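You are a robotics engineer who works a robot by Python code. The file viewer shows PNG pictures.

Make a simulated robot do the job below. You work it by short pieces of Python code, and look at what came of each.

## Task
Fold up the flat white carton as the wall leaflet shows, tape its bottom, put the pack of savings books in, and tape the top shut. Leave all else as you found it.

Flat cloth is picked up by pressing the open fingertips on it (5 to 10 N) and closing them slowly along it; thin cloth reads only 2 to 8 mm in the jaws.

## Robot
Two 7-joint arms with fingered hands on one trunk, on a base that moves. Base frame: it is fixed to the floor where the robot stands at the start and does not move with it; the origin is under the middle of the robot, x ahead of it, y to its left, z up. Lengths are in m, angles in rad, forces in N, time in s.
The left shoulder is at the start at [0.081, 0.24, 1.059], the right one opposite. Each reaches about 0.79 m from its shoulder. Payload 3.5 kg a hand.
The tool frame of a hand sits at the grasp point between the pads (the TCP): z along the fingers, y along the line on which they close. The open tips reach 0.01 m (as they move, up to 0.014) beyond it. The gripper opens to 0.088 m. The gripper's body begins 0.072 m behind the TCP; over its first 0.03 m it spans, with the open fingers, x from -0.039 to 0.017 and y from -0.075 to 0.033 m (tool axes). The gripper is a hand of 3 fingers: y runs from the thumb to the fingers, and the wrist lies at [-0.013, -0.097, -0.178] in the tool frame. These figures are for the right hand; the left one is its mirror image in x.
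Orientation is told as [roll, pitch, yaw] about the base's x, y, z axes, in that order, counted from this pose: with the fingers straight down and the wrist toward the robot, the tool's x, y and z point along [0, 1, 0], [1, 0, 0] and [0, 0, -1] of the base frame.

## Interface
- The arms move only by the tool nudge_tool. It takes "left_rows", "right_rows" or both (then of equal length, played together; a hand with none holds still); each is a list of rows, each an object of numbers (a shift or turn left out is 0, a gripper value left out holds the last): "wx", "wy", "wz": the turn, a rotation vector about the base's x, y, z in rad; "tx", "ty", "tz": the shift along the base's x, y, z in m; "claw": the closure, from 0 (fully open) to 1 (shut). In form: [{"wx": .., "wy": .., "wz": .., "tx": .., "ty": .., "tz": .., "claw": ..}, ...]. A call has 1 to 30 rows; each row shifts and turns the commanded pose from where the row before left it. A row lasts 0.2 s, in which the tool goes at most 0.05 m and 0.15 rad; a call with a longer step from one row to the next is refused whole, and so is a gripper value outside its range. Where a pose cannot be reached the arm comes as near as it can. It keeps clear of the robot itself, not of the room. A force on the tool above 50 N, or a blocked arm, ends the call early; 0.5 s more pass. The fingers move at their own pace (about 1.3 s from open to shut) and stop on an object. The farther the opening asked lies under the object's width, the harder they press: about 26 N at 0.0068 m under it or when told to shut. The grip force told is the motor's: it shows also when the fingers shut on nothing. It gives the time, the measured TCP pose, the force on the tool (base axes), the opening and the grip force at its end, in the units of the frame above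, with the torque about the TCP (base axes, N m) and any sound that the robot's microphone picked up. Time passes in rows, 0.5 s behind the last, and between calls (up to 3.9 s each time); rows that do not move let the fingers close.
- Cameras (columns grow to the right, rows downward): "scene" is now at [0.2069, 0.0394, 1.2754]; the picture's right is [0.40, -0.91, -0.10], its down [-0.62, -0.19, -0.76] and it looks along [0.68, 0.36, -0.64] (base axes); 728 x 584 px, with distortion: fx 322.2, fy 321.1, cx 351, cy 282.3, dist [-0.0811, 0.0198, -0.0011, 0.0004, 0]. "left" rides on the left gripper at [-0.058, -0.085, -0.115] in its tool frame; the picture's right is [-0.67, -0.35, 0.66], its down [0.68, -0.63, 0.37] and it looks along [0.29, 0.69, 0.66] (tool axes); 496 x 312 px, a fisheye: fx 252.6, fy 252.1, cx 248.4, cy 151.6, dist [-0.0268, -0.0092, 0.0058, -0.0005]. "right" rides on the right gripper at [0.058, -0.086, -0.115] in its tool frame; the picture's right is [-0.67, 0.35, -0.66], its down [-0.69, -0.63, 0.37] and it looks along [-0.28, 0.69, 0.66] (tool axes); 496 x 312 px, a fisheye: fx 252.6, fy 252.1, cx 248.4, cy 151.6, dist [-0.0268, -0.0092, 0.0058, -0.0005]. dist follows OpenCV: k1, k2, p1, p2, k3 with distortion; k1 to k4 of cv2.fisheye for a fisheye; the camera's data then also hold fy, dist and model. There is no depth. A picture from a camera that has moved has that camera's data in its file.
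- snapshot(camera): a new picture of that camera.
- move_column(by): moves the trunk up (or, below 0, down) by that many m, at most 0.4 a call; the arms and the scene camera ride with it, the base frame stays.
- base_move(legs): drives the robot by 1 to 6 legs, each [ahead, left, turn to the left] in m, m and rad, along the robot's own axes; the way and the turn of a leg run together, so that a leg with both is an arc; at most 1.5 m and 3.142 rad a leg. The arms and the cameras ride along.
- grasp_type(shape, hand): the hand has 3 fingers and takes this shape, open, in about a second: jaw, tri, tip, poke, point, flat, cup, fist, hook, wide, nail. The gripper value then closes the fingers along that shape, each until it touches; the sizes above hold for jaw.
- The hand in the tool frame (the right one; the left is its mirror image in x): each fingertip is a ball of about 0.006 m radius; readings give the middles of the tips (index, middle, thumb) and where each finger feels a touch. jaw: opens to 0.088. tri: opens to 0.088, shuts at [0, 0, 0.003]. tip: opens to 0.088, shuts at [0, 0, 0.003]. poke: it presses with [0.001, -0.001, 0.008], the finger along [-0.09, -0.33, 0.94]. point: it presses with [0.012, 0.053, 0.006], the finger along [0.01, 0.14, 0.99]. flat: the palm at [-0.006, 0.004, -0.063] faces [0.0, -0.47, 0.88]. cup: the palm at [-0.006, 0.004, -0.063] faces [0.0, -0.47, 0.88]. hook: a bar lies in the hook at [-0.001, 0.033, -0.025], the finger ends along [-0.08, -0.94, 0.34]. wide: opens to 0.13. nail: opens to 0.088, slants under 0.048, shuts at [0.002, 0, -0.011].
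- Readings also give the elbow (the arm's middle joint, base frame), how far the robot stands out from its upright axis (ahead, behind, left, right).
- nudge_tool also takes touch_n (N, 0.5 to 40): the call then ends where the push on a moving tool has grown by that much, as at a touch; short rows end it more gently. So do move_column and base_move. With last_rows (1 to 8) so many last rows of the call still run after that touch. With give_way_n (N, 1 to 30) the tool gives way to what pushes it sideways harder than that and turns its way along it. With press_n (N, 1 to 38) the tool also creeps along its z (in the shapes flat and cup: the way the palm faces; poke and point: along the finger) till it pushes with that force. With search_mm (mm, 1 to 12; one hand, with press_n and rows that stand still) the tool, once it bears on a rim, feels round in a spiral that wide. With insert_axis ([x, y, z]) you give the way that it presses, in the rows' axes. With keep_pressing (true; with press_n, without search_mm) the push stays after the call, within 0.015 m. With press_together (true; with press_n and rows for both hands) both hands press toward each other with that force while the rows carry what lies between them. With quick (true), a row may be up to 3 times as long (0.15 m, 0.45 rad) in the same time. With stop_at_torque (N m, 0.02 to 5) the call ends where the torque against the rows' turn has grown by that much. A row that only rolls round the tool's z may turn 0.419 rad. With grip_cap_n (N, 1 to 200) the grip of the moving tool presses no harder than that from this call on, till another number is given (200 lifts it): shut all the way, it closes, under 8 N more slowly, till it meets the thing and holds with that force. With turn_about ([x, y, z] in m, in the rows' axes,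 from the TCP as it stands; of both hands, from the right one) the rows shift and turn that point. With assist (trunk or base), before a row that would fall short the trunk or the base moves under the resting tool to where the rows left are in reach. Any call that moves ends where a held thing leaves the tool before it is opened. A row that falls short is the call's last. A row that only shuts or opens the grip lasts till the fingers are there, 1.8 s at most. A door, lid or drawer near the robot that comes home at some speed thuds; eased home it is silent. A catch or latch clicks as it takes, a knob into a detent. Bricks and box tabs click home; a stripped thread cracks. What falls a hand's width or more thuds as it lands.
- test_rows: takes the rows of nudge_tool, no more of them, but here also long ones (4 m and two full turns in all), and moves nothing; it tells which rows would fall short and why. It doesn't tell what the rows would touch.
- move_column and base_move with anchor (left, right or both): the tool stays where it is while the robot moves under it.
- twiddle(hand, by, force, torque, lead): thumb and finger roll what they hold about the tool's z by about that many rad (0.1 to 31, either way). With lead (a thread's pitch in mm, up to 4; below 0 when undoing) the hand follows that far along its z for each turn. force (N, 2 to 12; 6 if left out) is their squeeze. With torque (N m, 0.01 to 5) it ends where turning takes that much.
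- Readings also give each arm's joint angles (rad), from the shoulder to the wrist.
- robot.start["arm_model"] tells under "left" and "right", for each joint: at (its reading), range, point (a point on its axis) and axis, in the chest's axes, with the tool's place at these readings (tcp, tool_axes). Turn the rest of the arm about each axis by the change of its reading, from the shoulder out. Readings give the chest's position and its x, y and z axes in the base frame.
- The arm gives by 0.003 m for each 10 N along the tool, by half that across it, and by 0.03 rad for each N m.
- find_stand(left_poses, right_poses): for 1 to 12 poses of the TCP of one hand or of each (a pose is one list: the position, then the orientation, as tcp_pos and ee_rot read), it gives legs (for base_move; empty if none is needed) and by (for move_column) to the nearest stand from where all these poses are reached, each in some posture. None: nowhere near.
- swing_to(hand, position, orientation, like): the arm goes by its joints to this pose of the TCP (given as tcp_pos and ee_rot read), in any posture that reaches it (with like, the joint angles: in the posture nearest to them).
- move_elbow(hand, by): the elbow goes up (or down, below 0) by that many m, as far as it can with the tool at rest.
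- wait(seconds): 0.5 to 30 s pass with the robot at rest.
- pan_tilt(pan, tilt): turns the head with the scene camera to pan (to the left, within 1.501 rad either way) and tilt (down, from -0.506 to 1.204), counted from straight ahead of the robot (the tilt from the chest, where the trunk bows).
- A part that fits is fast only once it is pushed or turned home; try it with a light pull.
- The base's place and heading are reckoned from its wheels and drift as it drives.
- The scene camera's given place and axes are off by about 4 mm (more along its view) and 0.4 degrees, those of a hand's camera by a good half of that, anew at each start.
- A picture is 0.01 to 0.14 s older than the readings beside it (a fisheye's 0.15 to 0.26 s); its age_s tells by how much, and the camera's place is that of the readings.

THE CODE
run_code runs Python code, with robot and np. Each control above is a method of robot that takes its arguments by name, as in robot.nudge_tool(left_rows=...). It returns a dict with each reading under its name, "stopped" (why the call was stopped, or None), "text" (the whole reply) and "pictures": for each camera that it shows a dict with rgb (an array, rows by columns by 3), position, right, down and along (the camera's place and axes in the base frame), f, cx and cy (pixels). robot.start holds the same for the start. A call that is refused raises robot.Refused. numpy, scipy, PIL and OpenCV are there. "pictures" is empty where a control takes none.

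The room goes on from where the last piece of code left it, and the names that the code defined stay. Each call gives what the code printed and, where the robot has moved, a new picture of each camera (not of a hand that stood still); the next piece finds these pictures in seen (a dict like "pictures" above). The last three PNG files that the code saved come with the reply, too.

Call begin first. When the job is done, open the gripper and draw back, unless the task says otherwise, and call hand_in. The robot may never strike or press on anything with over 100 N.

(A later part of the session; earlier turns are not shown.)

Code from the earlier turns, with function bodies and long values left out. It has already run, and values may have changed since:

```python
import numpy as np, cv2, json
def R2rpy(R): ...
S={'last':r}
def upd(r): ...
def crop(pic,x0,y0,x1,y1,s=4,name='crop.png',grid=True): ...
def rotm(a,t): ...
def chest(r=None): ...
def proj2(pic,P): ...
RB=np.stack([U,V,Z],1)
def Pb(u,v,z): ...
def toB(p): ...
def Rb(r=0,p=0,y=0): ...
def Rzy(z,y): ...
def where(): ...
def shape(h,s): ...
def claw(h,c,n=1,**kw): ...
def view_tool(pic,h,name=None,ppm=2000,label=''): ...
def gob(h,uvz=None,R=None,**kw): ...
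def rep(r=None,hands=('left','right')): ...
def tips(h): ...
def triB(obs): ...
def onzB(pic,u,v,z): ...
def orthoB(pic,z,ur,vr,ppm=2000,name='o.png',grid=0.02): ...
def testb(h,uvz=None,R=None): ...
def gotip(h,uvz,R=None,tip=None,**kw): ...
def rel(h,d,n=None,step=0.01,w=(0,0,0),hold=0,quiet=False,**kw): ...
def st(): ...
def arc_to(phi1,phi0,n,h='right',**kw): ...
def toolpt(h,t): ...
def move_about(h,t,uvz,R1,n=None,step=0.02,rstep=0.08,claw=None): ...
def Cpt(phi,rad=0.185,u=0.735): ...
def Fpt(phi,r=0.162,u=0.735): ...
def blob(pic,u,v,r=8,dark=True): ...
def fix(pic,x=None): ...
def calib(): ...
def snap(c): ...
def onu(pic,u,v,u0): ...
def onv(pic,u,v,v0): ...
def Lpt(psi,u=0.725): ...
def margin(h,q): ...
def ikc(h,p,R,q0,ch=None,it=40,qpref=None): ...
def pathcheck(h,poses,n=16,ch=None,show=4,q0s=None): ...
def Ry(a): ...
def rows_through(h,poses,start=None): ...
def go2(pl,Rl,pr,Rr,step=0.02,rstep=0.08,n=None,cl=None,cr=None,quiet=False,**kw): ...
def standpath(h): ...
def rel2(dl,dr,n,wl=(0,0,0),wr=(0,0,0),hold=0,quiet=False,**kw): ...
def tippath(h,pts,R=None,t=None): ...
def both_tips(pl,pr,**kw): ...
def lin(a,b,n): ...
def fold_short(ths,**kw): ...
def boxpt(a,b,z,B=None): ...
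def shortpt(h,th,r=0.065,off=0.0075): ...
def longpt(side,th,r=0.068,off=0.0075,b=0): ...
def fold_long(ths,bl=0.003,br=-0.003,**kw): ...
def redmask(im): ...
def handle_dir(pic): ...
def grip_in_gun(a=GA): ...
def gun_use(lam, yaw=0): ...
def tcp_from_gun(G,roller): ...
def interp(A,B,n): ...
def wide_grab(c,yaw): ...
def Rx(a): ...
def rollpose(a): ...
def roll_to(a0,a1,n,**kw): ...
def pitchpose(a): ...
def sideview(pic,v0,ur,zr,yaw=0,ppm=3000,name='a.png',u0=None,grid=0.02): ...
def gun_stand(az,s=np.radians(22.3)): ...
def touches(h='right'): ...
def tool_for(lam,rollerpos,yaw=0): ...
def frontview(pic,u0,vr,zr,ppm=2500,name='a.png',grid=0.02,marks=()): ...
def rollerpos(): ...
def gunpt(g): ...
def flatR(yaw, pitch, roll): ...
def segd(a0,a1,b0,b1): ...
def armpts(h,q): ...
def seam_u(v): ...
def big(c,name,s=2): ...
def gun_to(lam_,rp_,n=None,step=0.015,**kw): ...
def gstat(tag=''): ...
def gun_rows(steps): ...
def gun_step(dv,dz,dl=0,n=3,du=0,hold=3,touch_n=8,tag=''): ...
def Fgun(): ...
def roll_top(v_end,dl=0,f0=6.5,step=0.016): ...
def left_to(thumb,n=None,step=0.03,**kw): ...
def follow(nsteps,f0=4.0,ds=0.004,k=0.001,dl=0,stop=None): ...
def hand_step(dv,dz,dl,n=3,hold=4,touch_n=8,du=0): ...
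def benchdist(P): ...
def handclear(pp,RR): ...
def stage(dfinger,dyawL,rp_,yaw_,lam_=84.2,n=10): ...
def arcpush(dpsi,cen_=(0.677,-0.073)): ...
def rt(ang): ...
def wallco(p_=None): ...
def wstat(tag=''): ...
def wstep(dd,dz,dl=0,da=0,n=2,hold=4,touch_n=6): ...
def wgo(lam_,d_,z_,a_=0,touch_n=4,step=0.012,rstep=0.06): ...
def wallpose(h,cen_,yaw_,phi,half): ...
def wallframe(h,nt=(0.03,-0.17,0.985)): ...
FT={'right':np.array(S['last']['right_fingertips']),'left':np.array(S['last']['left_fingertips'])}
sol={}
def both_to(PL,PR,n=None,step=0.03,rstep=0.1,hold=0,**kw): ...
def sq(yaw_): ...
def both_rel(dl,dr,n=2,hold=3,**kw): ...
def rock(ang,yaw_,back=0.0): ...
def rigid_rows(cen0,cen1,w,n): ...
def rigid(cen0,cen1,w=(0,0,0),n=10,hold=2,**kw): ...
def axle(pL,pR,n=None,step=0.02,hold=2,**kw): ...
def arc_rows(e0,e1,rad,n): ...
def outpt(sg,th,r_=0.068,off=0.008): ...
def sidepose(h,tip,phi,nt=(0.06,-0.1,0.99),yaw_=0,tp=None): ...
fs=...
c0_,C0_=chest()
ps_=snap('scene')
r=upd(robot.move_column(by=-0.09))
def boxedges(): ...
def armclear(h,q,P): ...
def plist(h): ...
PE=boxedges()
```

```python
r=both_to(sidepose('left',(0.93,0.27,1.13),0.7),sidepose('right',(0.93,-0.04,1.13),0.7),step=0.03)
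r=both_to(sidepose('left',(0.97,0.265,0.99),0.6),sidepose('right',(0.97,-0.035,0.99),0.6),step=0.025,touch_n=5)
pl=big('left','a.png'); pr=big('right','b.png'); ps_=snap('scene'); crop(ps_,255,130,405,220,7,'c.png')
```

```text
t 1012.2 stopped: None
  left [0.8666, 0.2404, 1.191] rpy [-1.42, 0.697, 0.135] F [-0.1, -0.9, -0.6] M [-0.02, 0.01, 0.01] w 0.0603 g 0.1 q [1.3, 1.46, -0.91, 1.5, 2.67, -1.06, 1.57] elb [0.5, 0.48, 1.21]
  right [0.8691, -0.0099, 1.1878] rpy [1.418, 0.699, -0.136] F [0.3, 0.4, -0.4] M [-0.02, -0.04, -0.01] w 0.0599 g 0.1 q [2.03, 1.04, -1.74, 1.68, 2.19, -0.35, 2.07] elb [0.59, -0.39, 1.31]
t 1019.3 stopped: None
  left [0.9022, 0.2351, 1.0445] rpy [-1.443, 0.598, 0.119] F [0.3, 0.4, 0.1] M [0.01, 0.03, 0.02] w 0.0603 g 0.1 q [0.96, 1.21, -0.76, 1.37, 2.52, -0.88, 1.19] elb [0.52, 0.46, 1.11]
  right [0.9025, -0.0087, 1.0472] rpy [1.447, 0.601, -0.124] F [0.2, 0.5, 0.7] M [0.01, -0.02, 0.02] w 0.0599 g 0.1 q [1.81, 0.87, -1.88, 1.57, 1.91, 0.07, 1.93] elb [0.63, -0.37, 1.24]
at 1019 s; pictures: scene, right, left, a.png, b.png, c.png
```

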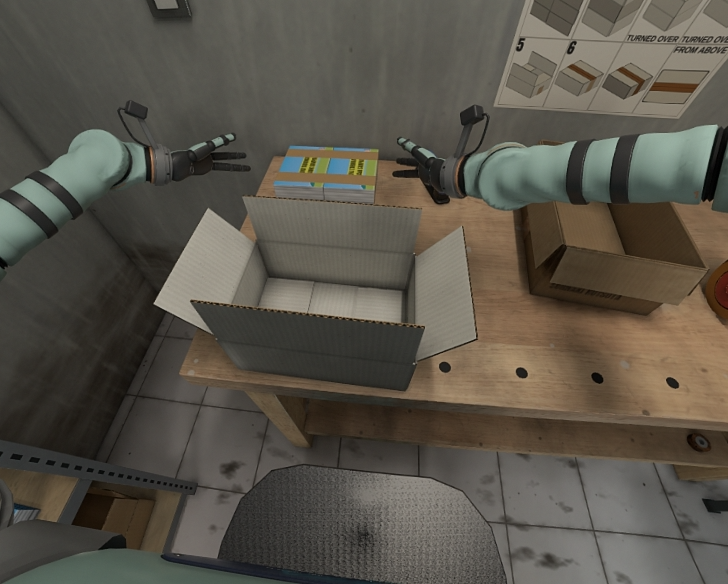

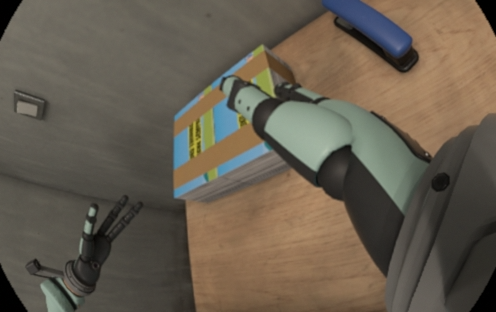

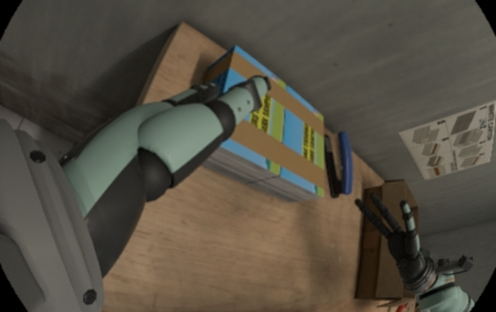

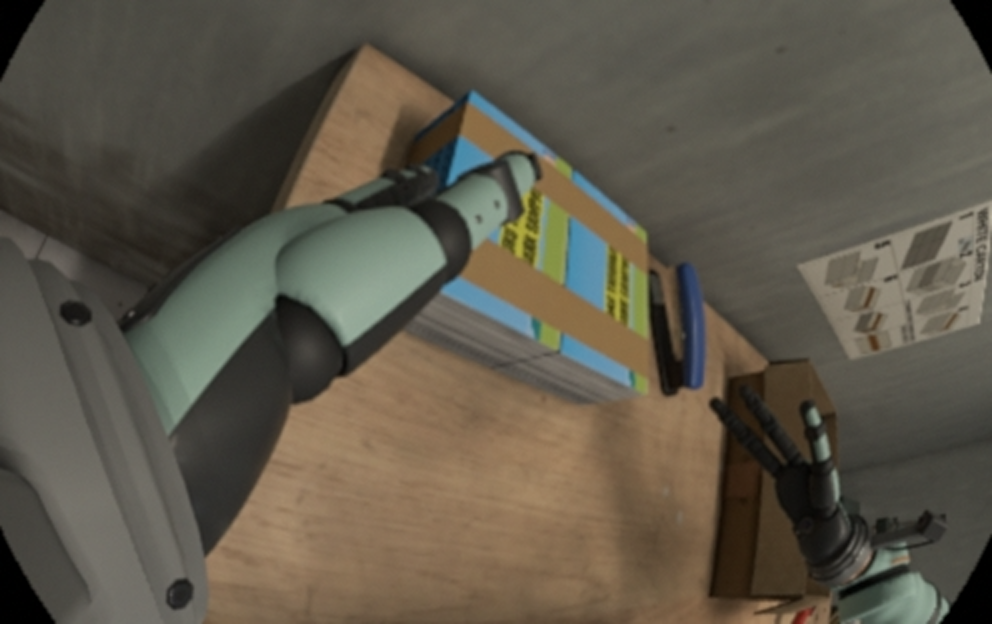

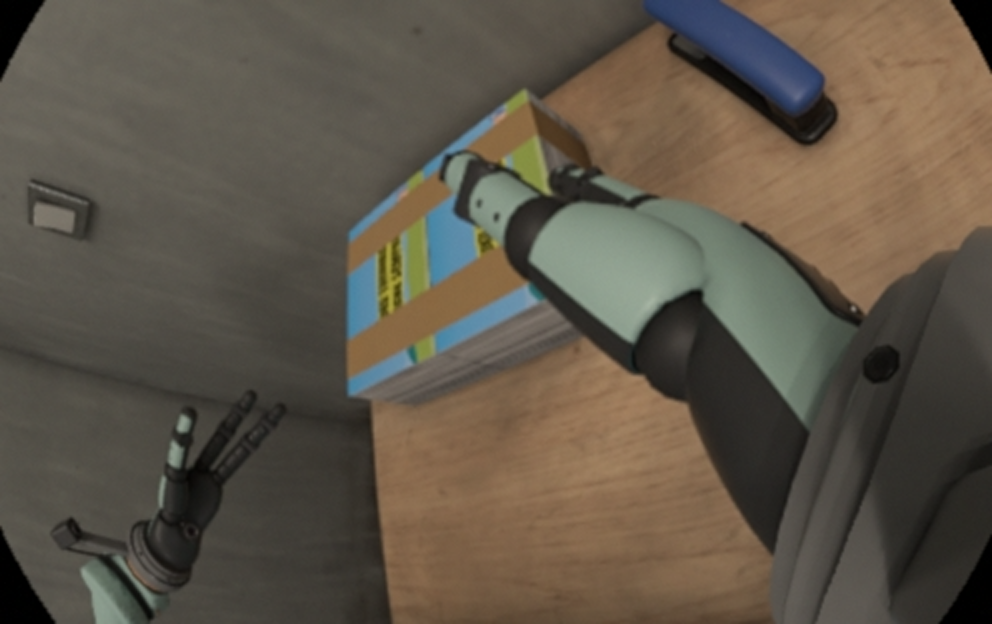

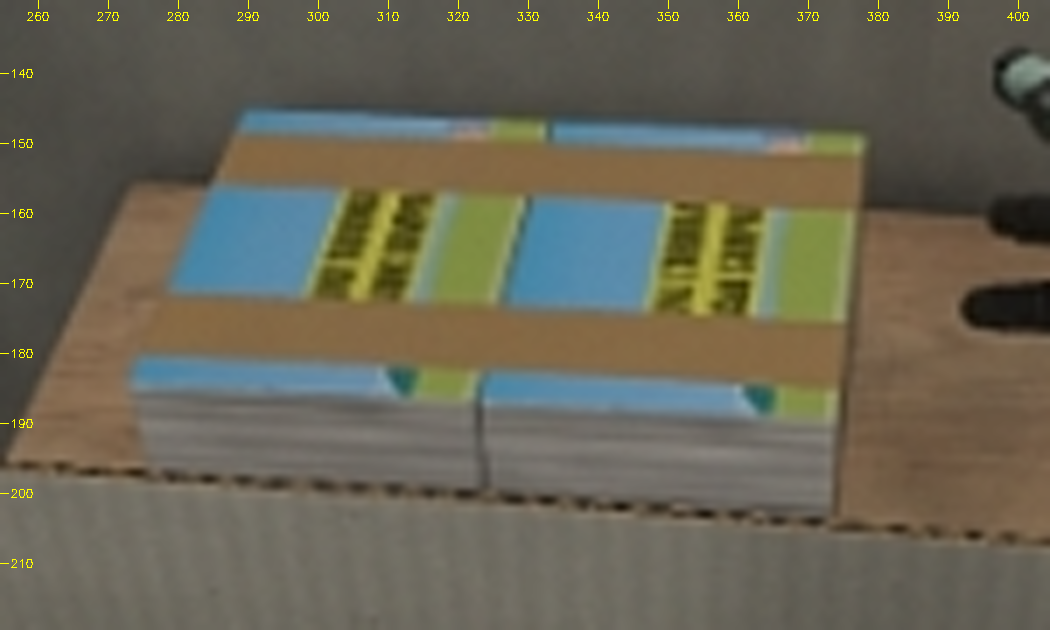

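```python
print('far-left top',triB([(pl,236,45.5),(pr,174,116.5)]),triB([(pl,236,45.5),(pr,174,116.5),(ps_,289,145)]))
print('far-right top',triB([(pl,323,116),(pr,263,44.5)]),triB([(pl,323,116),(pr,263,44.5),(ps_,378,148.5)]))
print('near mid top',triB([(pl,280,175.5),(pr,219.5,177)]),triB([(pl,280,175.5),(ps_,323,187)]))
print('near-right top',triB([(pl,324,196),(ps_,374.3,189)]),'near-left top',triB([(pr,174,197),(ps_,273.3,184.7)]))
print('bottoms',onzB(pl,294,202,0.88),onzB(pr,207,202,0.88),onzB(pl,246,184,0.88))
for z_ in (0.94,0.945): print(z_,onzB(pl,324,196,z_),onzB(pr,174,197,z_),onzB(pl,236,45.5,z_),onzB(pr,263,44.5,z_))
```

```text
far-left top ([1.1351, 0.2194, 0.9498], [0.0015, 0.0015]) ([1.1345, 0.2202, 0.9485], [0.0009, 0.003, 0.0031])
far-right top ([1.1364, 0.0022, 0.9478], [0.0004, 0.0004]) ([1.1354, 0.0044, 0.947], [0.0016, 0.0027, 0.0039])
near mid top ([0.9789, 0.1119, 0.9478], [0.0001, 0.0001]) ([0.9774, 0.1129, 0.9462], [0.0026, 0.0026])
near-right top ([0.9776, 0.0068, 0.9481], [0.0032, 0.0032]) near-left top ([0.9808, 0.2224, 0.9457], [0.004, 0.004])
bottoms [ 0.9822 -0.0068  0.88  ] [0.9833 0.2246 0.88  ] [0.9794 0.1099 0.88  ]
0.94 [ 0.9858 -0.0115  0.94  ] [0.988  0.2384 0.94  ] [1.1458 0.2144 0.94  ] [1.1474 0.0067 0.94  ]
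0.945 [ 0.9828 -0.0033  0.945 ] [0.985  0.2302 0.945 ] [1.1391 0.2173 0.945 ] [1.1407 0.0039 0.945 ]
at 1019 s; pictures: none, as the robot has not moved
```

```python
PKV=0.1115
r=both_to(sidepose('left',(1.015,PKV+0.132,0.908),0.45),sidepose('right',(1.015,PKV-0.132,0.908),0.45),step=0.015,touch_n=4,hold=2)
r=both_rel([0,-0.014,0],[0,0.014,0],n=4,touch_n=4); sq(0)
for i in range(8):
    fl=toB(S['last'].get('left_mean force',S['last']['left_force']))[1]; fr=-toB(S['last'].get('right_mean force',S['last']['right_force']))[1]
    if min(fl,fr)>10: break
    r=both_rel([0,-(0.002 if fl<fr+2 else 0.0),0],[0,(0.002 if fr<fl+2 else 0.0),0],n=1,touch_n=8,hold=3); sq(0)
print(np.round(tips('left'),4),np.round(tips('right'),4))
```

```text
t 1024.0 stopped: None
  left [0.935, 0.2145, 0.954] rpy [-1.459, 0.446, 0.116] F [-0.5, 0.5, 0.1] M [0.01, 0.01, -0.01] w 0.0603 g 0.1 q [0.85, 0.92, -0.65, 1.12, 2.47, -0.82, 0.81] elb [0.54, 0.42, 1.04]
  right [0.9371, 0.0039, 0.9519] rpy [1.462, 0.443, -0.104] F [-0.3, 0.2, -0.2] M [-0.01, -0.02, -0.01] w 0.0599 g 0.1 q [1.52, 0.66, -1.76, 1.24, 1.47, 0.22, 1.98] elb [0.65, -0.34, 1.14]
  >> left_mean force: [-0.11, -0.36, -0.01]
  >> right_mean force: [0.18, 0.31, 0.22]
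squeeze (along, up) [(np.float64(-0.0), np.float64(0.0)), (np.float64(0.1), np.float64(0.1))] [] []
squeeze (along, up) [(np.float64(-0.1), np.float64(0.2)), (np.float64(0.2), np.float64(-0.2))] [] []
squeeze (along, up) [(np.float64(0.7), np.float64(-0.0)), (np.float64(-0.1), np.float64(0.1))] [] []
squeeze (along, up) [(np.float64(0.7), np.float64(0.4)), (np.float64(-0.6), np.float64(0.2))] ['left_touch: [-, [0.0068, 0.0919, -0.0149], -]'] ['right_touch: [-, [-0.0082, 0.0909, -0.013], -]']
squeeze (along, up) [(np.float64(1.4), np.float64(0.2)), (np.float64(-0.6), np.float64(0.1))] ['left_touch: [-, [0.0078, 0.092, -0.0172], -]'] []
squeeze (along, up) [(np.float64(2.7), np.float64(0.2)), (np.float64(-1.5), np.float64(0.2))] ['left_touch: [[-0.0155, 0.083, -0.0189], [0.0083, 0.0923, -0.0168], -]'] ['right_touch: [-, [-0.0074, 0.0918, -0.0156], -]']
squeeze (along, up) [(np.float64(4.9), np.float64(-0.1)), (np.float64(-3.9), np.float64(0.5))] ['left_touch: [[-0.0174, 0.0829, -0.0188], [0.0076, 0.0923, -0.0165], -]'] ['right_touch: [[0.017, 0.0821, -0.0186], [-0.0082, 0.0924, -0.0165], -]']
squeeze (along, up) [(np.float64(7.9), np.float64(-0.1)), (np.float64(-5.5), np.float64(0.8))] ['left_touch: [[-0.0161, 0.0815, -0.0191], [0.0082, 0.092, -0.0161], -]'] ['right_touch: [[0.0172, 0.0839, -0.02], [-0.0079, 0.0912, -0.017], -]']
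squeeze (along, up) [(np.float64(7.0), np.float64(0.1)), (np.float64(-8.8), np.float64(0.7))] ['left_touch: [[-0.0166, 0.0837, -0.0188], [0.0082, 0.0927, -0.017], -]'] ['right_touch: [[0.0155, 0.0823, -0.0188], [-0.0082, 0.0917, -0.0159], -]']
[[1.0147 0.2234 0.9354]
 [1.0129 0.222  0.9095]
 [0.9831 0.2197 0.9836]] [[ 1.0213e+00 -1.8000e-03  9.3210e-01]
 [ 1.0204e+00 -2.0000e-03  9.0580e-01]
 [ 9.9010e-01 -9.0000e-04  9.8030e-01]]
at 1036 s; pictures: scene, right, left
```

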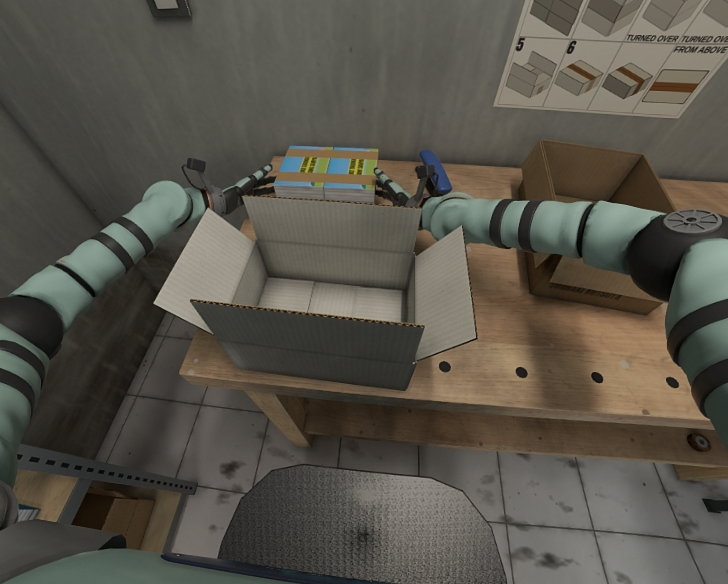

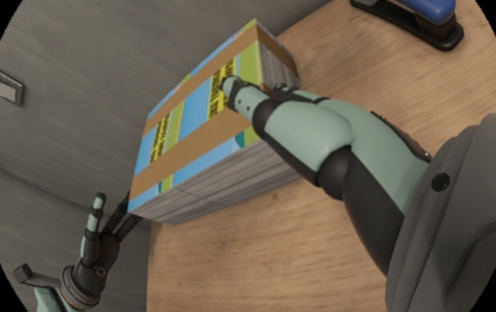

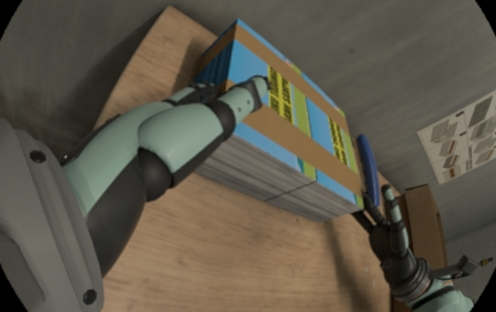

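```python
r=both_rel([0,-0.0015,0],[0,0.0015,0],n=1,touch_n=8,hold=3); sq(0)
r=both_rel([-0.06,-0.015,0],[-0.06,-0.015,0],n=10,hold=2); sq(0); rep(r)
```

```text
squeeze (along, up) [(np.float64(8.3), np.float64(0.3)), (np.float64(-9.5), np.float64(1.1))] ['left_touch: [[-0.0176, 0.0817, -0.0191], [0.0073, 0.0917, -0.0168], -]'] ['right_touch: [[0.0162, 0.0825, -0.0187], [-0.0076, 0.0918, -0.0152], -]']
squeeze (along, up) [(np.float64(10.7), np.float64(-0.4)), (np.float64(-9.7), np.float64(-0.5))] ['left_touch: [[-0.0167, 0.0818, -0.0185], [0.0081, 0.092, -0.017], -]'] ['right_touch: [[0.0151, 0.0823, -0.0188], [-0.0085, 0.0922, -0.0163], -]']
t 1040.5 stopped: None
  left [0.8773, 0.1758, 0.9549] rpy [-1.449, 0.443, 0.149] F [1.3, 10.1, -0.5] M [0.38, 0.0, 0.83] w 0.0599 g 0.0 q [0.74, 1.08, -0.74, 1.56, 2.24, -0.46, 0.98] elb [0.5, 0.45, 1.05]
  right [0.879, 0.0162, 0.9505] rpy [1.446, 0.442, -0.142] F [1.1, -10.7, -0.8] M [-0.37, -0.03, -0.75] w 0.0572 g 0.1 q [1.7, 0.69, -2.04, 1.56, 2.2, 0.51, 1.27] elb [0.65, -0.33, 1.19]
  >> left_mean force: [-0.5, 10.67, -0.44]
  >> left_touch: [[-0.0167, 0.0818, -0.0185], [0.0081, 0.092, -0.017], -]
  >> right_mean force: [2.42, -9.45, -0.49]
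  >> right_touch: [[0.0151, 0.0823, -0.0188], [-0.0085, 0.0922, -0.0163], -]
at 1040 s; pictures: scene, right, left
```

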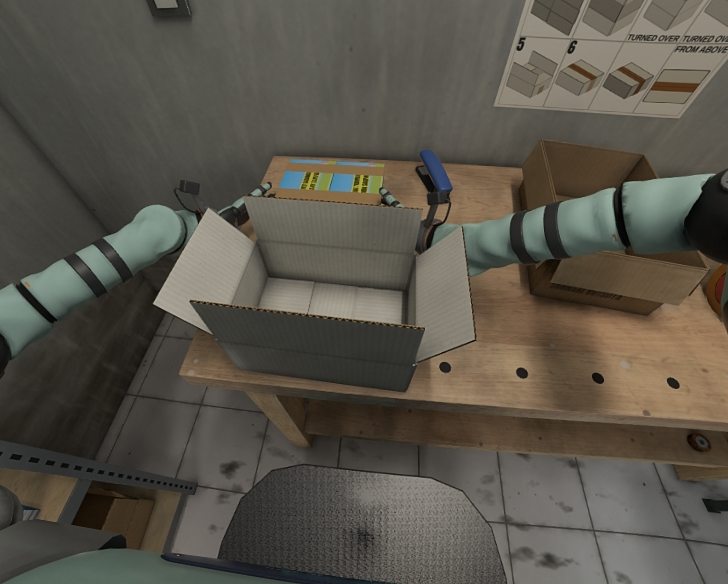

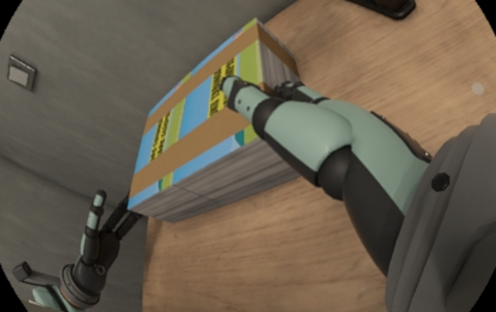

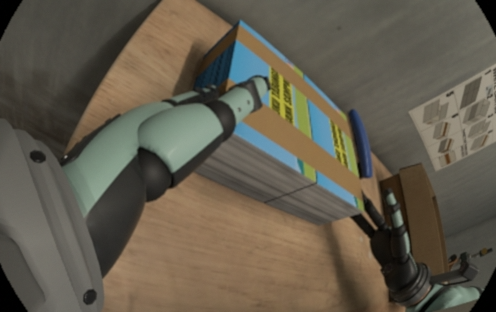

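```python
PKV=0.0955
r=both_to(sidepose('left',(0.958,PKV+0.135,0.91),0.45),sidepose('right',(0.958,PKV-0.135,0.91),0.45),step=0.008)
r=both_to(sidepose('left',(0.955,PKV+0.15,0.975),1.0),sidepose('right',(0.955,PKV-0.15,0.975),1.0),step=0.02)
shape('left','flat'); shape('right','flat')
print(S['last']['left_fingertips'],S['last']['right_fingertips'],S['last']['left_width'])
pl=big('left','a.png'); ps_=snap('scene'); crop(ps_,150,100,480,240,3,'c.png')
```

```text
t 1042.3 stopped: None
  left [0.8767, 0.1959, 0.9548] rpy [-1.477, 0.445, 0.081] F [-0.5, 0.1, 0.5] M [-0.0, -0.03, -0.01] w 0.0599 g 0.1 q [0.69, 1.03, -0.62, 1.45, 2.4, -0.66, 0.87] elb [0.5, 0.45, 1.03]
  right [0.8808, -0.0076, 0.9572] rpy [1.471, 0.445, -0.082] F [-0.1, -0.5, -0.5] M [0.01, -0.0, 0.03] w 0.0578 g 0.0 q [1.6, 0.79, -1.9, 1.56, 1.97, 0.38, 1.44] elb [0.64, -0.36, 1.17]
t 1044.0 stopped: None
  left [0.9105, 0.2143, 1.0534] rpy [-1.361, 1.0, 0.175] F [-0.1, 0.2, -0.3] M [0.02, 0.02, 0.02] w 0.0599 g 0.0 q [1.21, 1.14, -0.94, 1.19, 2.6, -1.24, 1.68] elb [0.56, 0.44, 1.15]
  right [0.9114, -0.0271, 1.0518] rpy [1.369, 1.0, -0.175] F [-0.6, -0.0, -0.7] M [-0.02, -0.03, -0.04] w 0.0578 g 0.1 q [1.59, 0.87, -1.44, 1.37, 2.36, -0.65, 1.94] elb [0.63, -0.38, 1.19]
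[[-0.0099, 0.0808, -0.0204], [0.0086, 0.0891, -0.0172], [-0.0339, 0.0479, -0.0382]] [[0.0091, 0.0783, -0.0182], [-0.0099, 0.0891, -0.016], [0.0366, 0.0462, -0.0391]] 0.0
at 1046 s; pictures: scene, right, left, a.png, c.png
```

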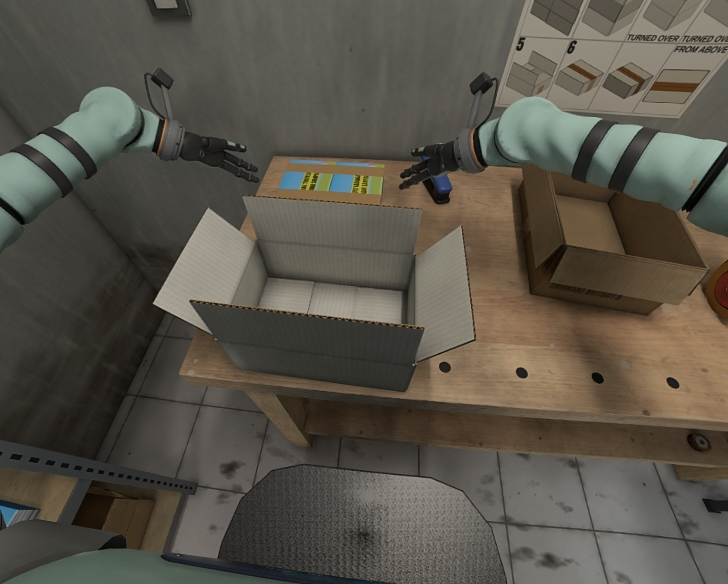

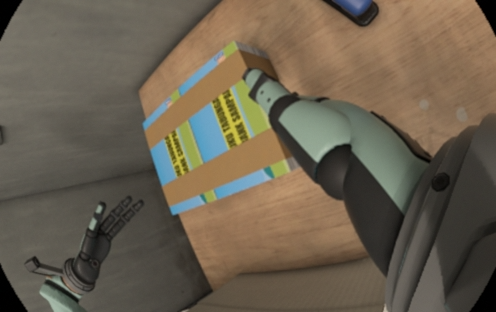

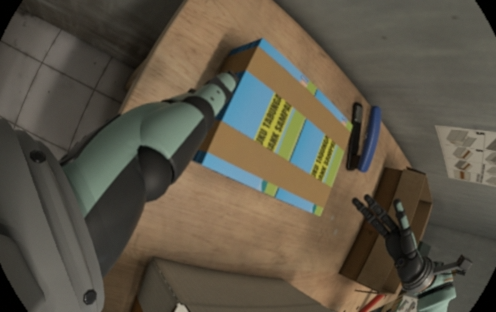

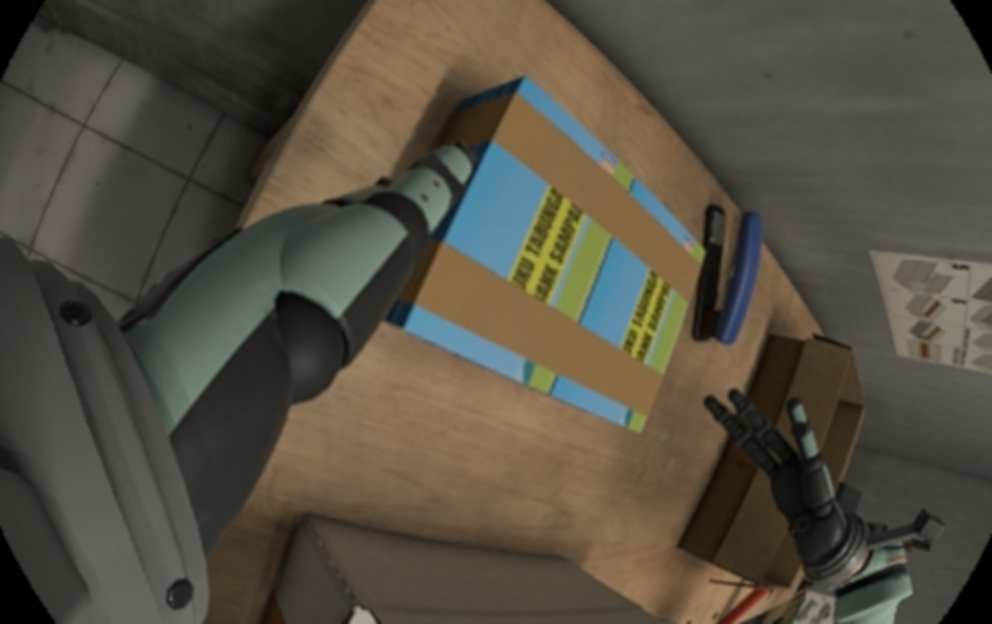

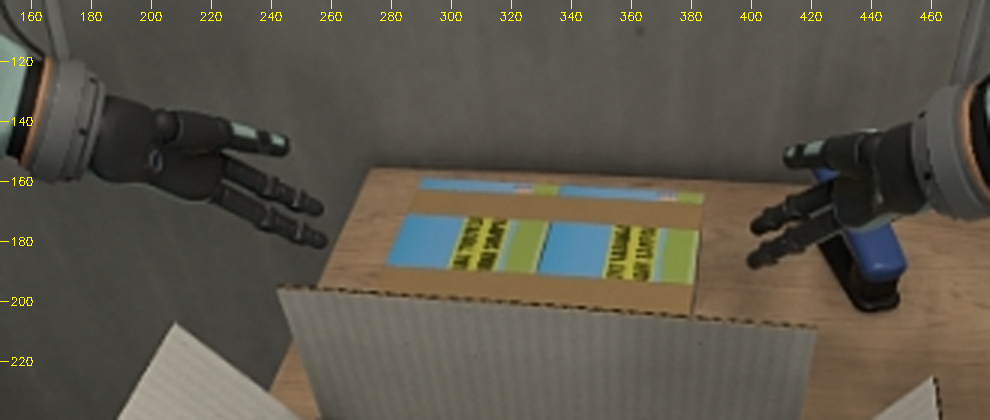

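```python
FT={'right':np.array([[0.0095,0.0795,-0.0193],[-0.0093,0.0891,-0.0166],[0.0353,0.047,-0.0386]])}; FT['left']=FT['right']*np.array([-1,1,1])
NF=(-0.10,-0.43,0.897)
def packpose(u_,v_,z_,phi,half,yaw_=0):
    b_=rotm([0,0,1],yaw_)@np.array([0,1.,0]); c_=np.array([u_,v_,z_])
    return sidepose('left',c_+b_*half,phi,NF,yaw_),sidepose('right',c_-b_*half,phi,NF,yaw_)
def squeeze_to(f0,step=0.002,nmax=12,yaw_=0):
    b_=rotm([0,0,1],yaw_)@np.array([0,1.,0])
    for i in range(nmax):
        fl=toB(S['last'].get('left_mean force',S['last']['left_force']))@b_; fr=-toB(S['last'].get('right_mean force',S['last']['right_force']))@b_
        if (fl+fr)/2>f0: break
        both_rel(-b_*(step if fl<fr+2 else 0.0),b_*(step if fr<fl+2 else 0.0),n=1,hold=2)
    sq(yaw_); print(np.round(tips('left'),4).tolist(),np.round(tips('right'),4).tolist())
r=both_to(*packpose(0.945,PKV,0.975,1.2,0.135),step=0.02)
r=both_to(*packpose(0.945,PKV,0.915,1.2,0.122),step=0.015,touch_n=4,hold=2)
squeeze_to(9,0.003)
r=both_rel([-0.045,-0.015,0],[-0.045,-0.015,0],n=8,hold=2); sq(0); rep(r)
```

```text
t 1048.0 stopped: None
  left [0.9301, 0.1784, 1.048] rpy [-0.859, 0.992, 0.916] F [0.1, 0.7, 0.1] M [0.03, -0.01, -0.02] w 0.0 g 0.0 q [1.46, 1.16, -1.24, 1.41, 2.15, -1.07, 2.34] elb [0.58, 0.42, 1.2]
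  right [0.9276, 0.0116, 1.0481] rpy [0.849, 0.993, -0.923] F [0.5, 0.5, -0.6] M [0.0, 0.01, -0.02] w 0.0 g 0.1 q [1.98, 0.67, -1.88, 1.32, 2.18, -0.65, 2.65] elb [0.64, -0.3, 1.28]
t 1051.4 stopped: None
  left [0.9286, 0.1638, 0.9881] rpy [-0.846, 1.002, 0.916] F [0.1, -1.4, -1.3] M [0.03, -0.0, -0.01] w 0.0 g 0.0 q [1.37, 1.09, -1.25, 1.4, 2.05, -0.96, 2.31] elb [0.58, 0.41, 1.16]
  right [0.9313, 0.0261, 0.988] rpy [0.85, 1.002, -0.912] F [0.1, -0.3, 0.1] M [-0.01, -0.03, 0.01] w 0.0 g 0.0 q [1.87, 0.58, -1.89, 1.25, 2.1, -0.55, 2.64] elb [0.65, -0.28, 1.24]
  >> left_mean force: [-0.04, -0.49, -0.08]
  >> right_mean force: [0.13, -0.15, -0.12]
squeeze (along, up) [(np.float64(8.9), np.float64(0.8)), (np.float64(-10.0), np.float64(1.3))] ['left_touch: [[-0.0097, 0.0794, -0.0169], [0.0091, 0.088, -0.015], -]'] ['right_touch: [[0.0097, 0.0802, -0.0189], [-0.0094, 0.0901, -0.0164], -]']
[[0.9595, 0.2072, 0.9313], [0.9469, 0.2065, 0.9156], [0.9661, 0.2096, 0.9752]] [[0.9603, -0.0184, 0.9326], [0.9464, -0.0169, 0.9146], [0.9657, -0.02, 0.9776]]
squeeze (along, up) [(np.float64(13.6), np.float64(-0.2)), (np.float64(-11.2), np.float64(-1.5))] ['left_touch: [[-0.0094, 0.078, -0.0172], [0.0101, 0.0878, -0.0143], -]'] ['right_touch: [[0.0088, 0.0793, -0.0168], [-0.0101, 0.0886, -0.0141], -]']
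t 1061.5 stopped: None
  left [0.8842, 0.1388, 0.987] rpy [-0.802, 0.979, 0.962] F [1.4, 14.8, -0.2] M [0.93, -0.07, 0.17] w 0.0806 g 0.2 q [1.41, 1.18, -1.32, 1.67, 1.87, -0.91, 2.58] elb [0.57, 0.43, 1.18]
  right [0.886, 0.0256, 0.9874] rpy [0.81, 0.98, -0.953] F [-0.8, -11.1, -0.3] M [-0.78, -0.05, -0.18] w 0.0805 g 0.1 q [2.07, 0.61, -2.1, 1.51, 1.94, -0.38, 2.91] elb [0.64, -0.28, 1.29]
  >> left_mean force: [-0.34, 13.67, -0.2]
  >> left_touch: [[-0.0094, 0.078, -0.0172], [0.0101, 0.0878, -0.0143], -]
  >> right_mean force: [1.92, -11.0, -1.51]
  >> right_touch: [[0.0088, 0.0793, -0.0168], [-0.0101, 0.0886, -0.0141], -]
at 1061 s; pictures: scene, right, left
```

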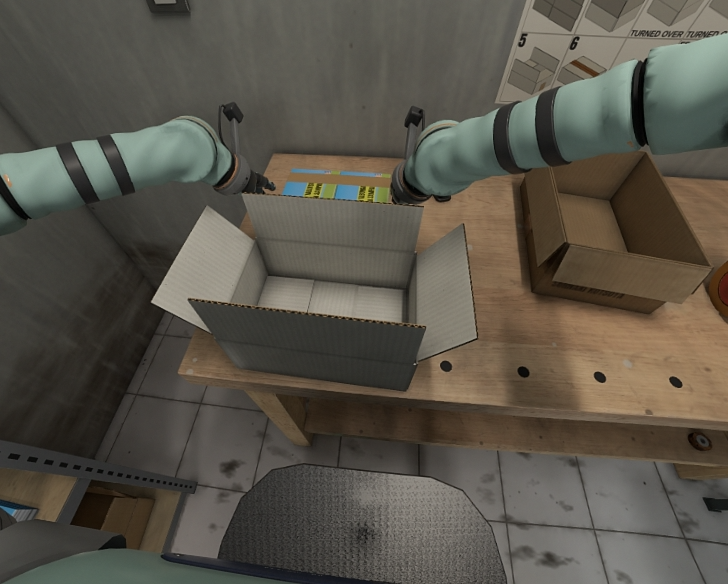

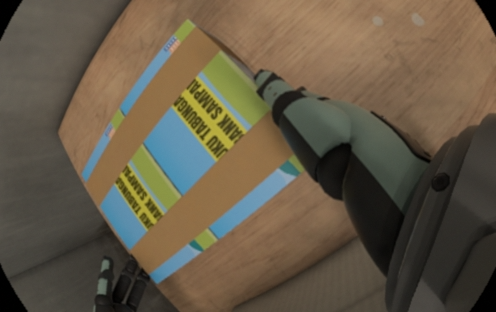

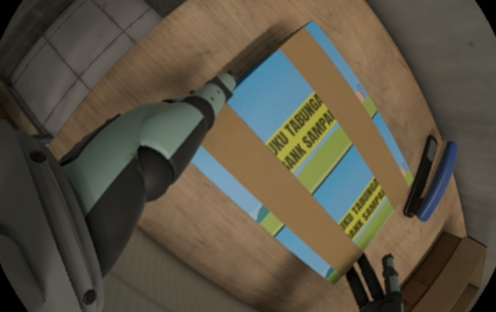

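```python
NF=(-0.09,-0.37,0.925); PKV=0.081
r=both_rel([0,0.022,0],[0,-0.022,0],n=5,hold=0)
r=both_to(*packpose(0.90,PKV,0.915,1.42,0.122),step=0.015,rstep=0.05,touch_n=4,hold=2)
if r:
    r=both_rel([0,-0.012,0],[0,0.012,0],n=3,hold=2); squeeze_to(9,0.003)
    r=both_rel([-0.06,-0.018,0],[-0.06,-0.018,0],n=10,hold=2); sq(0); rep(r)
```

```text
t 1064.8 stopped: None
  left [0.9008, 0.156, 0.994] rpy [-0.495, 1.165, 1.201] F [-0.8, 0.7, 0.3] M [0.03, -0.02, 0.01] w 0.0806 g 0.0 q [1.41, 1.09, -1.25, 1.37, 2.32, -1.19, 2.37] elb [0.59, 0.41, 1.17]
  right [0.899, 0.0065, 0.992] rpy [0.484, 1.161, -1.213] F [-0.2, 0.0, 0.8] M [0.01, -0.02, -0.04] w 0.0 g 0.0 q [1.83, 0.69, -1.77, 1.3, 2.39, -0.79, 2.54] elb [0.65, -0.32, 1.23]
  >> left_mean force: [-0.18, 0.41, -0.12]
  >> right_mean force: [-0.24, 0.28, -0.18]
squeeze (along, up) [(np.float64(11.0), np.float64(0.3)), (np.float64(-11.9), np.float64(0.5))] ['left_touch: [[-0.0093, 0.0803, -0.0182], [0.0085, 0.0901, -0.0164], -]'] ['right_touch: [[0.0091, 0.0793, -0.0177], [-0.0084, 0.0905, -0.0145], -]']
[[0.9187, 0.1936, 0.9295], [0.9021, 0.1932, 0.9165], [0.9349, 0.1971, 0.9707]] [[0.9168, -0.0316, 0.9279], [0.8994, -0.0301, 0.9146], [0.9322, -0.0361, 0.9712]]
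squeeze (along, up) [(np.float64(15.3), np.float64(-1.9)), (np.float64(-16.4), np.float64(-2.8))] ['left_touch: [[-0.0097, 0.0774, -0.0182], [0.0101, 0.0889, -0.0151], -]'] ['right_touch: [[0.0097, 0.0785, -0.0161], [-0.0098, 0.0879, -0.0132], -]']
t 1072.5 stopped: None
  left [0.8403, 0.1219, 0.9929] rpy [-0.464, 1.131, 1.234] F [0.1, 15.1, -1.4] M [1.05, -0.04, 0.02] w 0.0808 g 0.1 q [1.41, 1.18, -1.32, 1.7, 2.12, -1.05, 2.61] elb [0.57, 0.43, 1.19]
  right [0.838, 0.0022, 0.9918] rpy [0.456, 1.126, -1.238] F [1.1, -15.8, -2.9] M [-1.09, -0.05, -0.03] w 0.0 g 0.0 q [1.94, 0.76, -1.92, 1.61, 2.2, -0.6, 2.75] elb [0.63, -0.33, 1.28]
  >> left_mean force: [-1.87, 15.14, -1.88]
  >> left_touch: [[-0.0097, 0.0774, -0.0182], [0.0101, 0.0889, -0.0151], -]
  >> right_mean force: [2.48, -16.2, -2.75]
  >> right_touch: [[0.0097, 0.0785, -0.0161], [-0.0098, 0.0879, -0.0132], -]
at 1072 s; pictures: scene, right, left
```

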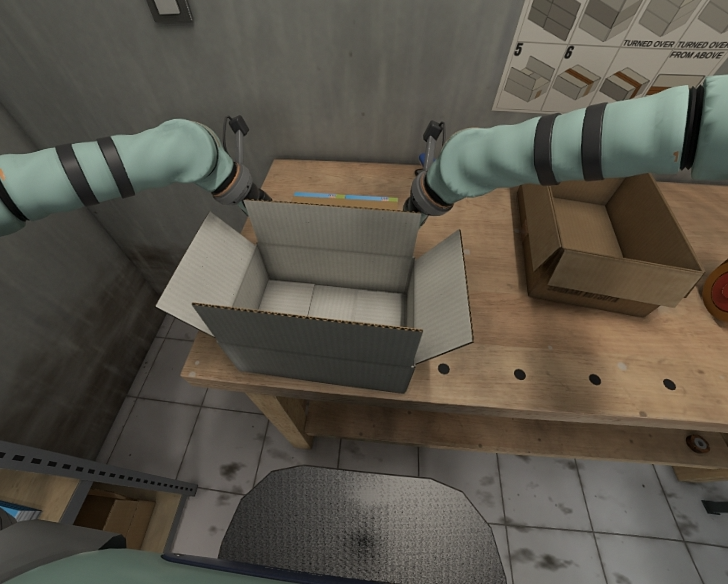

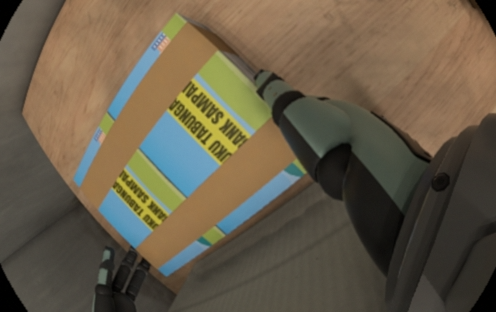

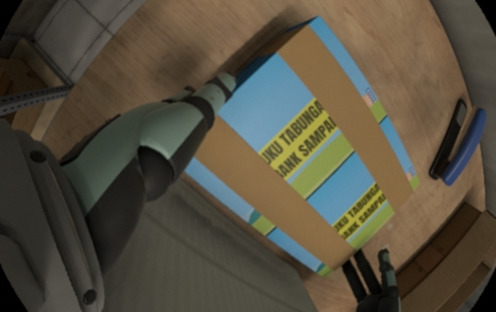

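```python
PKV=0.062
r=both_rel([0,0.022,0],[0,-0.022,0],n=5,hold=0)
r=both_to(*packpose(0.86,PKV,1.02,1.42,0.15),step=0.02,hold=2)
pl=snap('left'); pr=snap('right')
a_=orthoB(pl,0.948,(0.76,1.02),(-0.10,0.22),2600,'a.png'); orthoB(pr,0.948,(0.76,1.02),(-0.10,0.22),2600,'b.png')
```

```text
t 1075.8 stopped: None
  left [0.8611, 0.1646, 1.099] rpy [-0.501, 1.173, 1.197] F [-0.3, -0.6, 0.0] M [0.0, 0.01, 0.03] w 0.0808 g 0.0 q [1.54, 1.26, -1.22, 1.55, 2.44, -1.33, 2.54] elb [0.56, 0.44, 1.23]
  right [0.8611, -0.0383, 1.099] rpy [0.509, 1.172, -1.19] F [0.7, 0.2, -0.6] M [-0.01, 0.02, -0.02] w 0.0807 g 0.0 q [1.98, 0.94, -1.75, 1.55, 2.46, -0.9, 2.63] elb [0.61, -0.37, 1.3]
  >> left_mean force: [-0.29, 0.54, -0.03]
  >> right_mean force: [-0.23, 0.08, 0.19]
at 1076 s; pictures: scene, right, left, a.png, b.png
```

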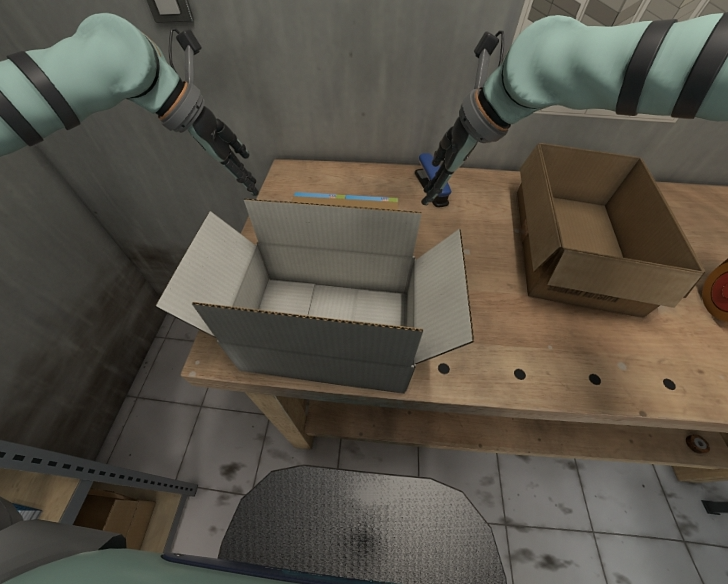

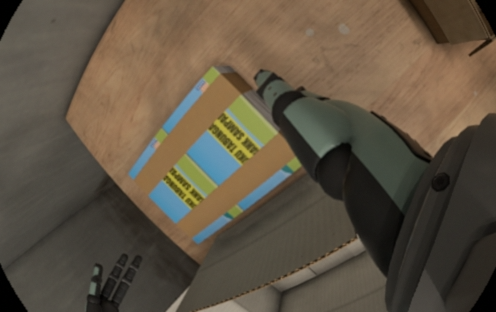

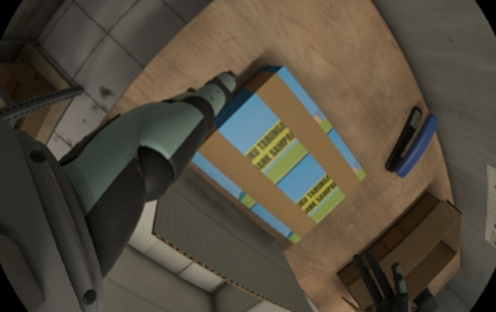

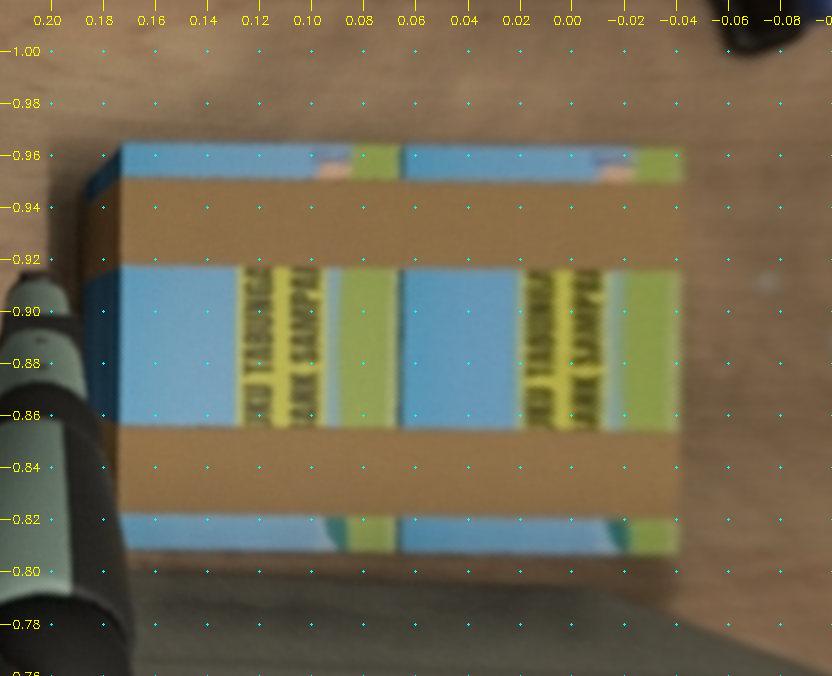

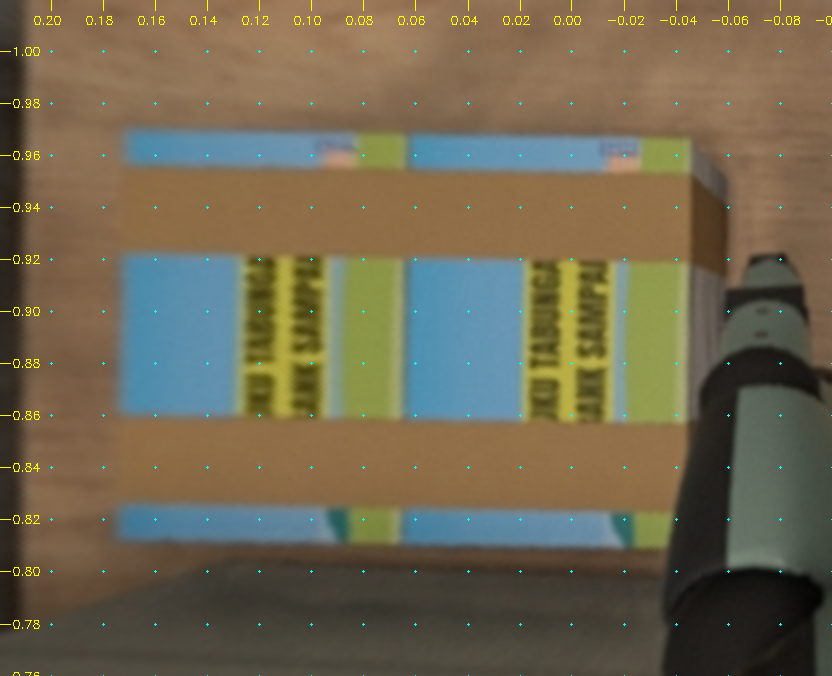

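```python
r=both_to(*packpose(0.87,0.065,1.135,1.42,0.113),step=0.03)
r=both_to(*packpose(0.675,0.062,1.135,1.42,0.113),step=0.03,hold=2)
pl=snap('left'); pr=snap('right')
orthoB(pl,0.982,(0.55,0.82),(-0.14,0.26),2200,'a.png'); orthoB(pr,0.982,(0.55,0.82),(-0.14,0.26),2200,'b.png')
```

```text
t 1077.3 stopped: None
  left [0.8672, 0.131, 1.2146] rpy [-0.485, 1.164, 1.213] F [-1.1, 0.4, 0.1] M [-0.01, 0.01, 0.03] w 0.0808 g 0.0 q [1.81, 1.17, -1.23, 1.37, 2.6, -1.6, 2.73] elb [0.58, 0.4, 1.28]
  right [0.8671, -0.0013, 1.2129] rpy [0.476, 1.166, -1.219] F [0.1, -0.1, 0.2] M [0.0, 0.02, 0.01] w 0.0807 g 0.0 q [2.17, 0.83, -1.69, 1.29, 2.7, -1.22, 2.73] elb [0.6, -0.32, 1.35]
t 1079.5 stopped: None
  left [0.6744, 0.128, 1.2098] rpy [-0.488, 1.164, 1.209] F [0.5, 0.4, 0.0] M [-0.03, -0.01, -0.02] w 0.0808 g 0.1 q [1.82, 1.65, -1.13, 2.19, 2.62, -1.39, 3.02] elb [0.46, 0.48, 1.29]
  right [0.6747, -0.0028, 1.2115] rpy [0.478, 1.166, -1.217] F [0.8, -0.9, -0.3] M [-0.01, 0.0, 0.02] w 0.0807 g 0.0 q [2.59, 1.12, -1.92, 2.12, 2.57, -0.82, 3.04] elb [0.5, -0.38, 1.42]
  >> left_mean force: [-0.33, 0.06, 0.04]
  >> right_mean force: [-0.19, -0.33, 0.16]
at 1079 s; pictures: scene, right, left, a.png, b.png
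```

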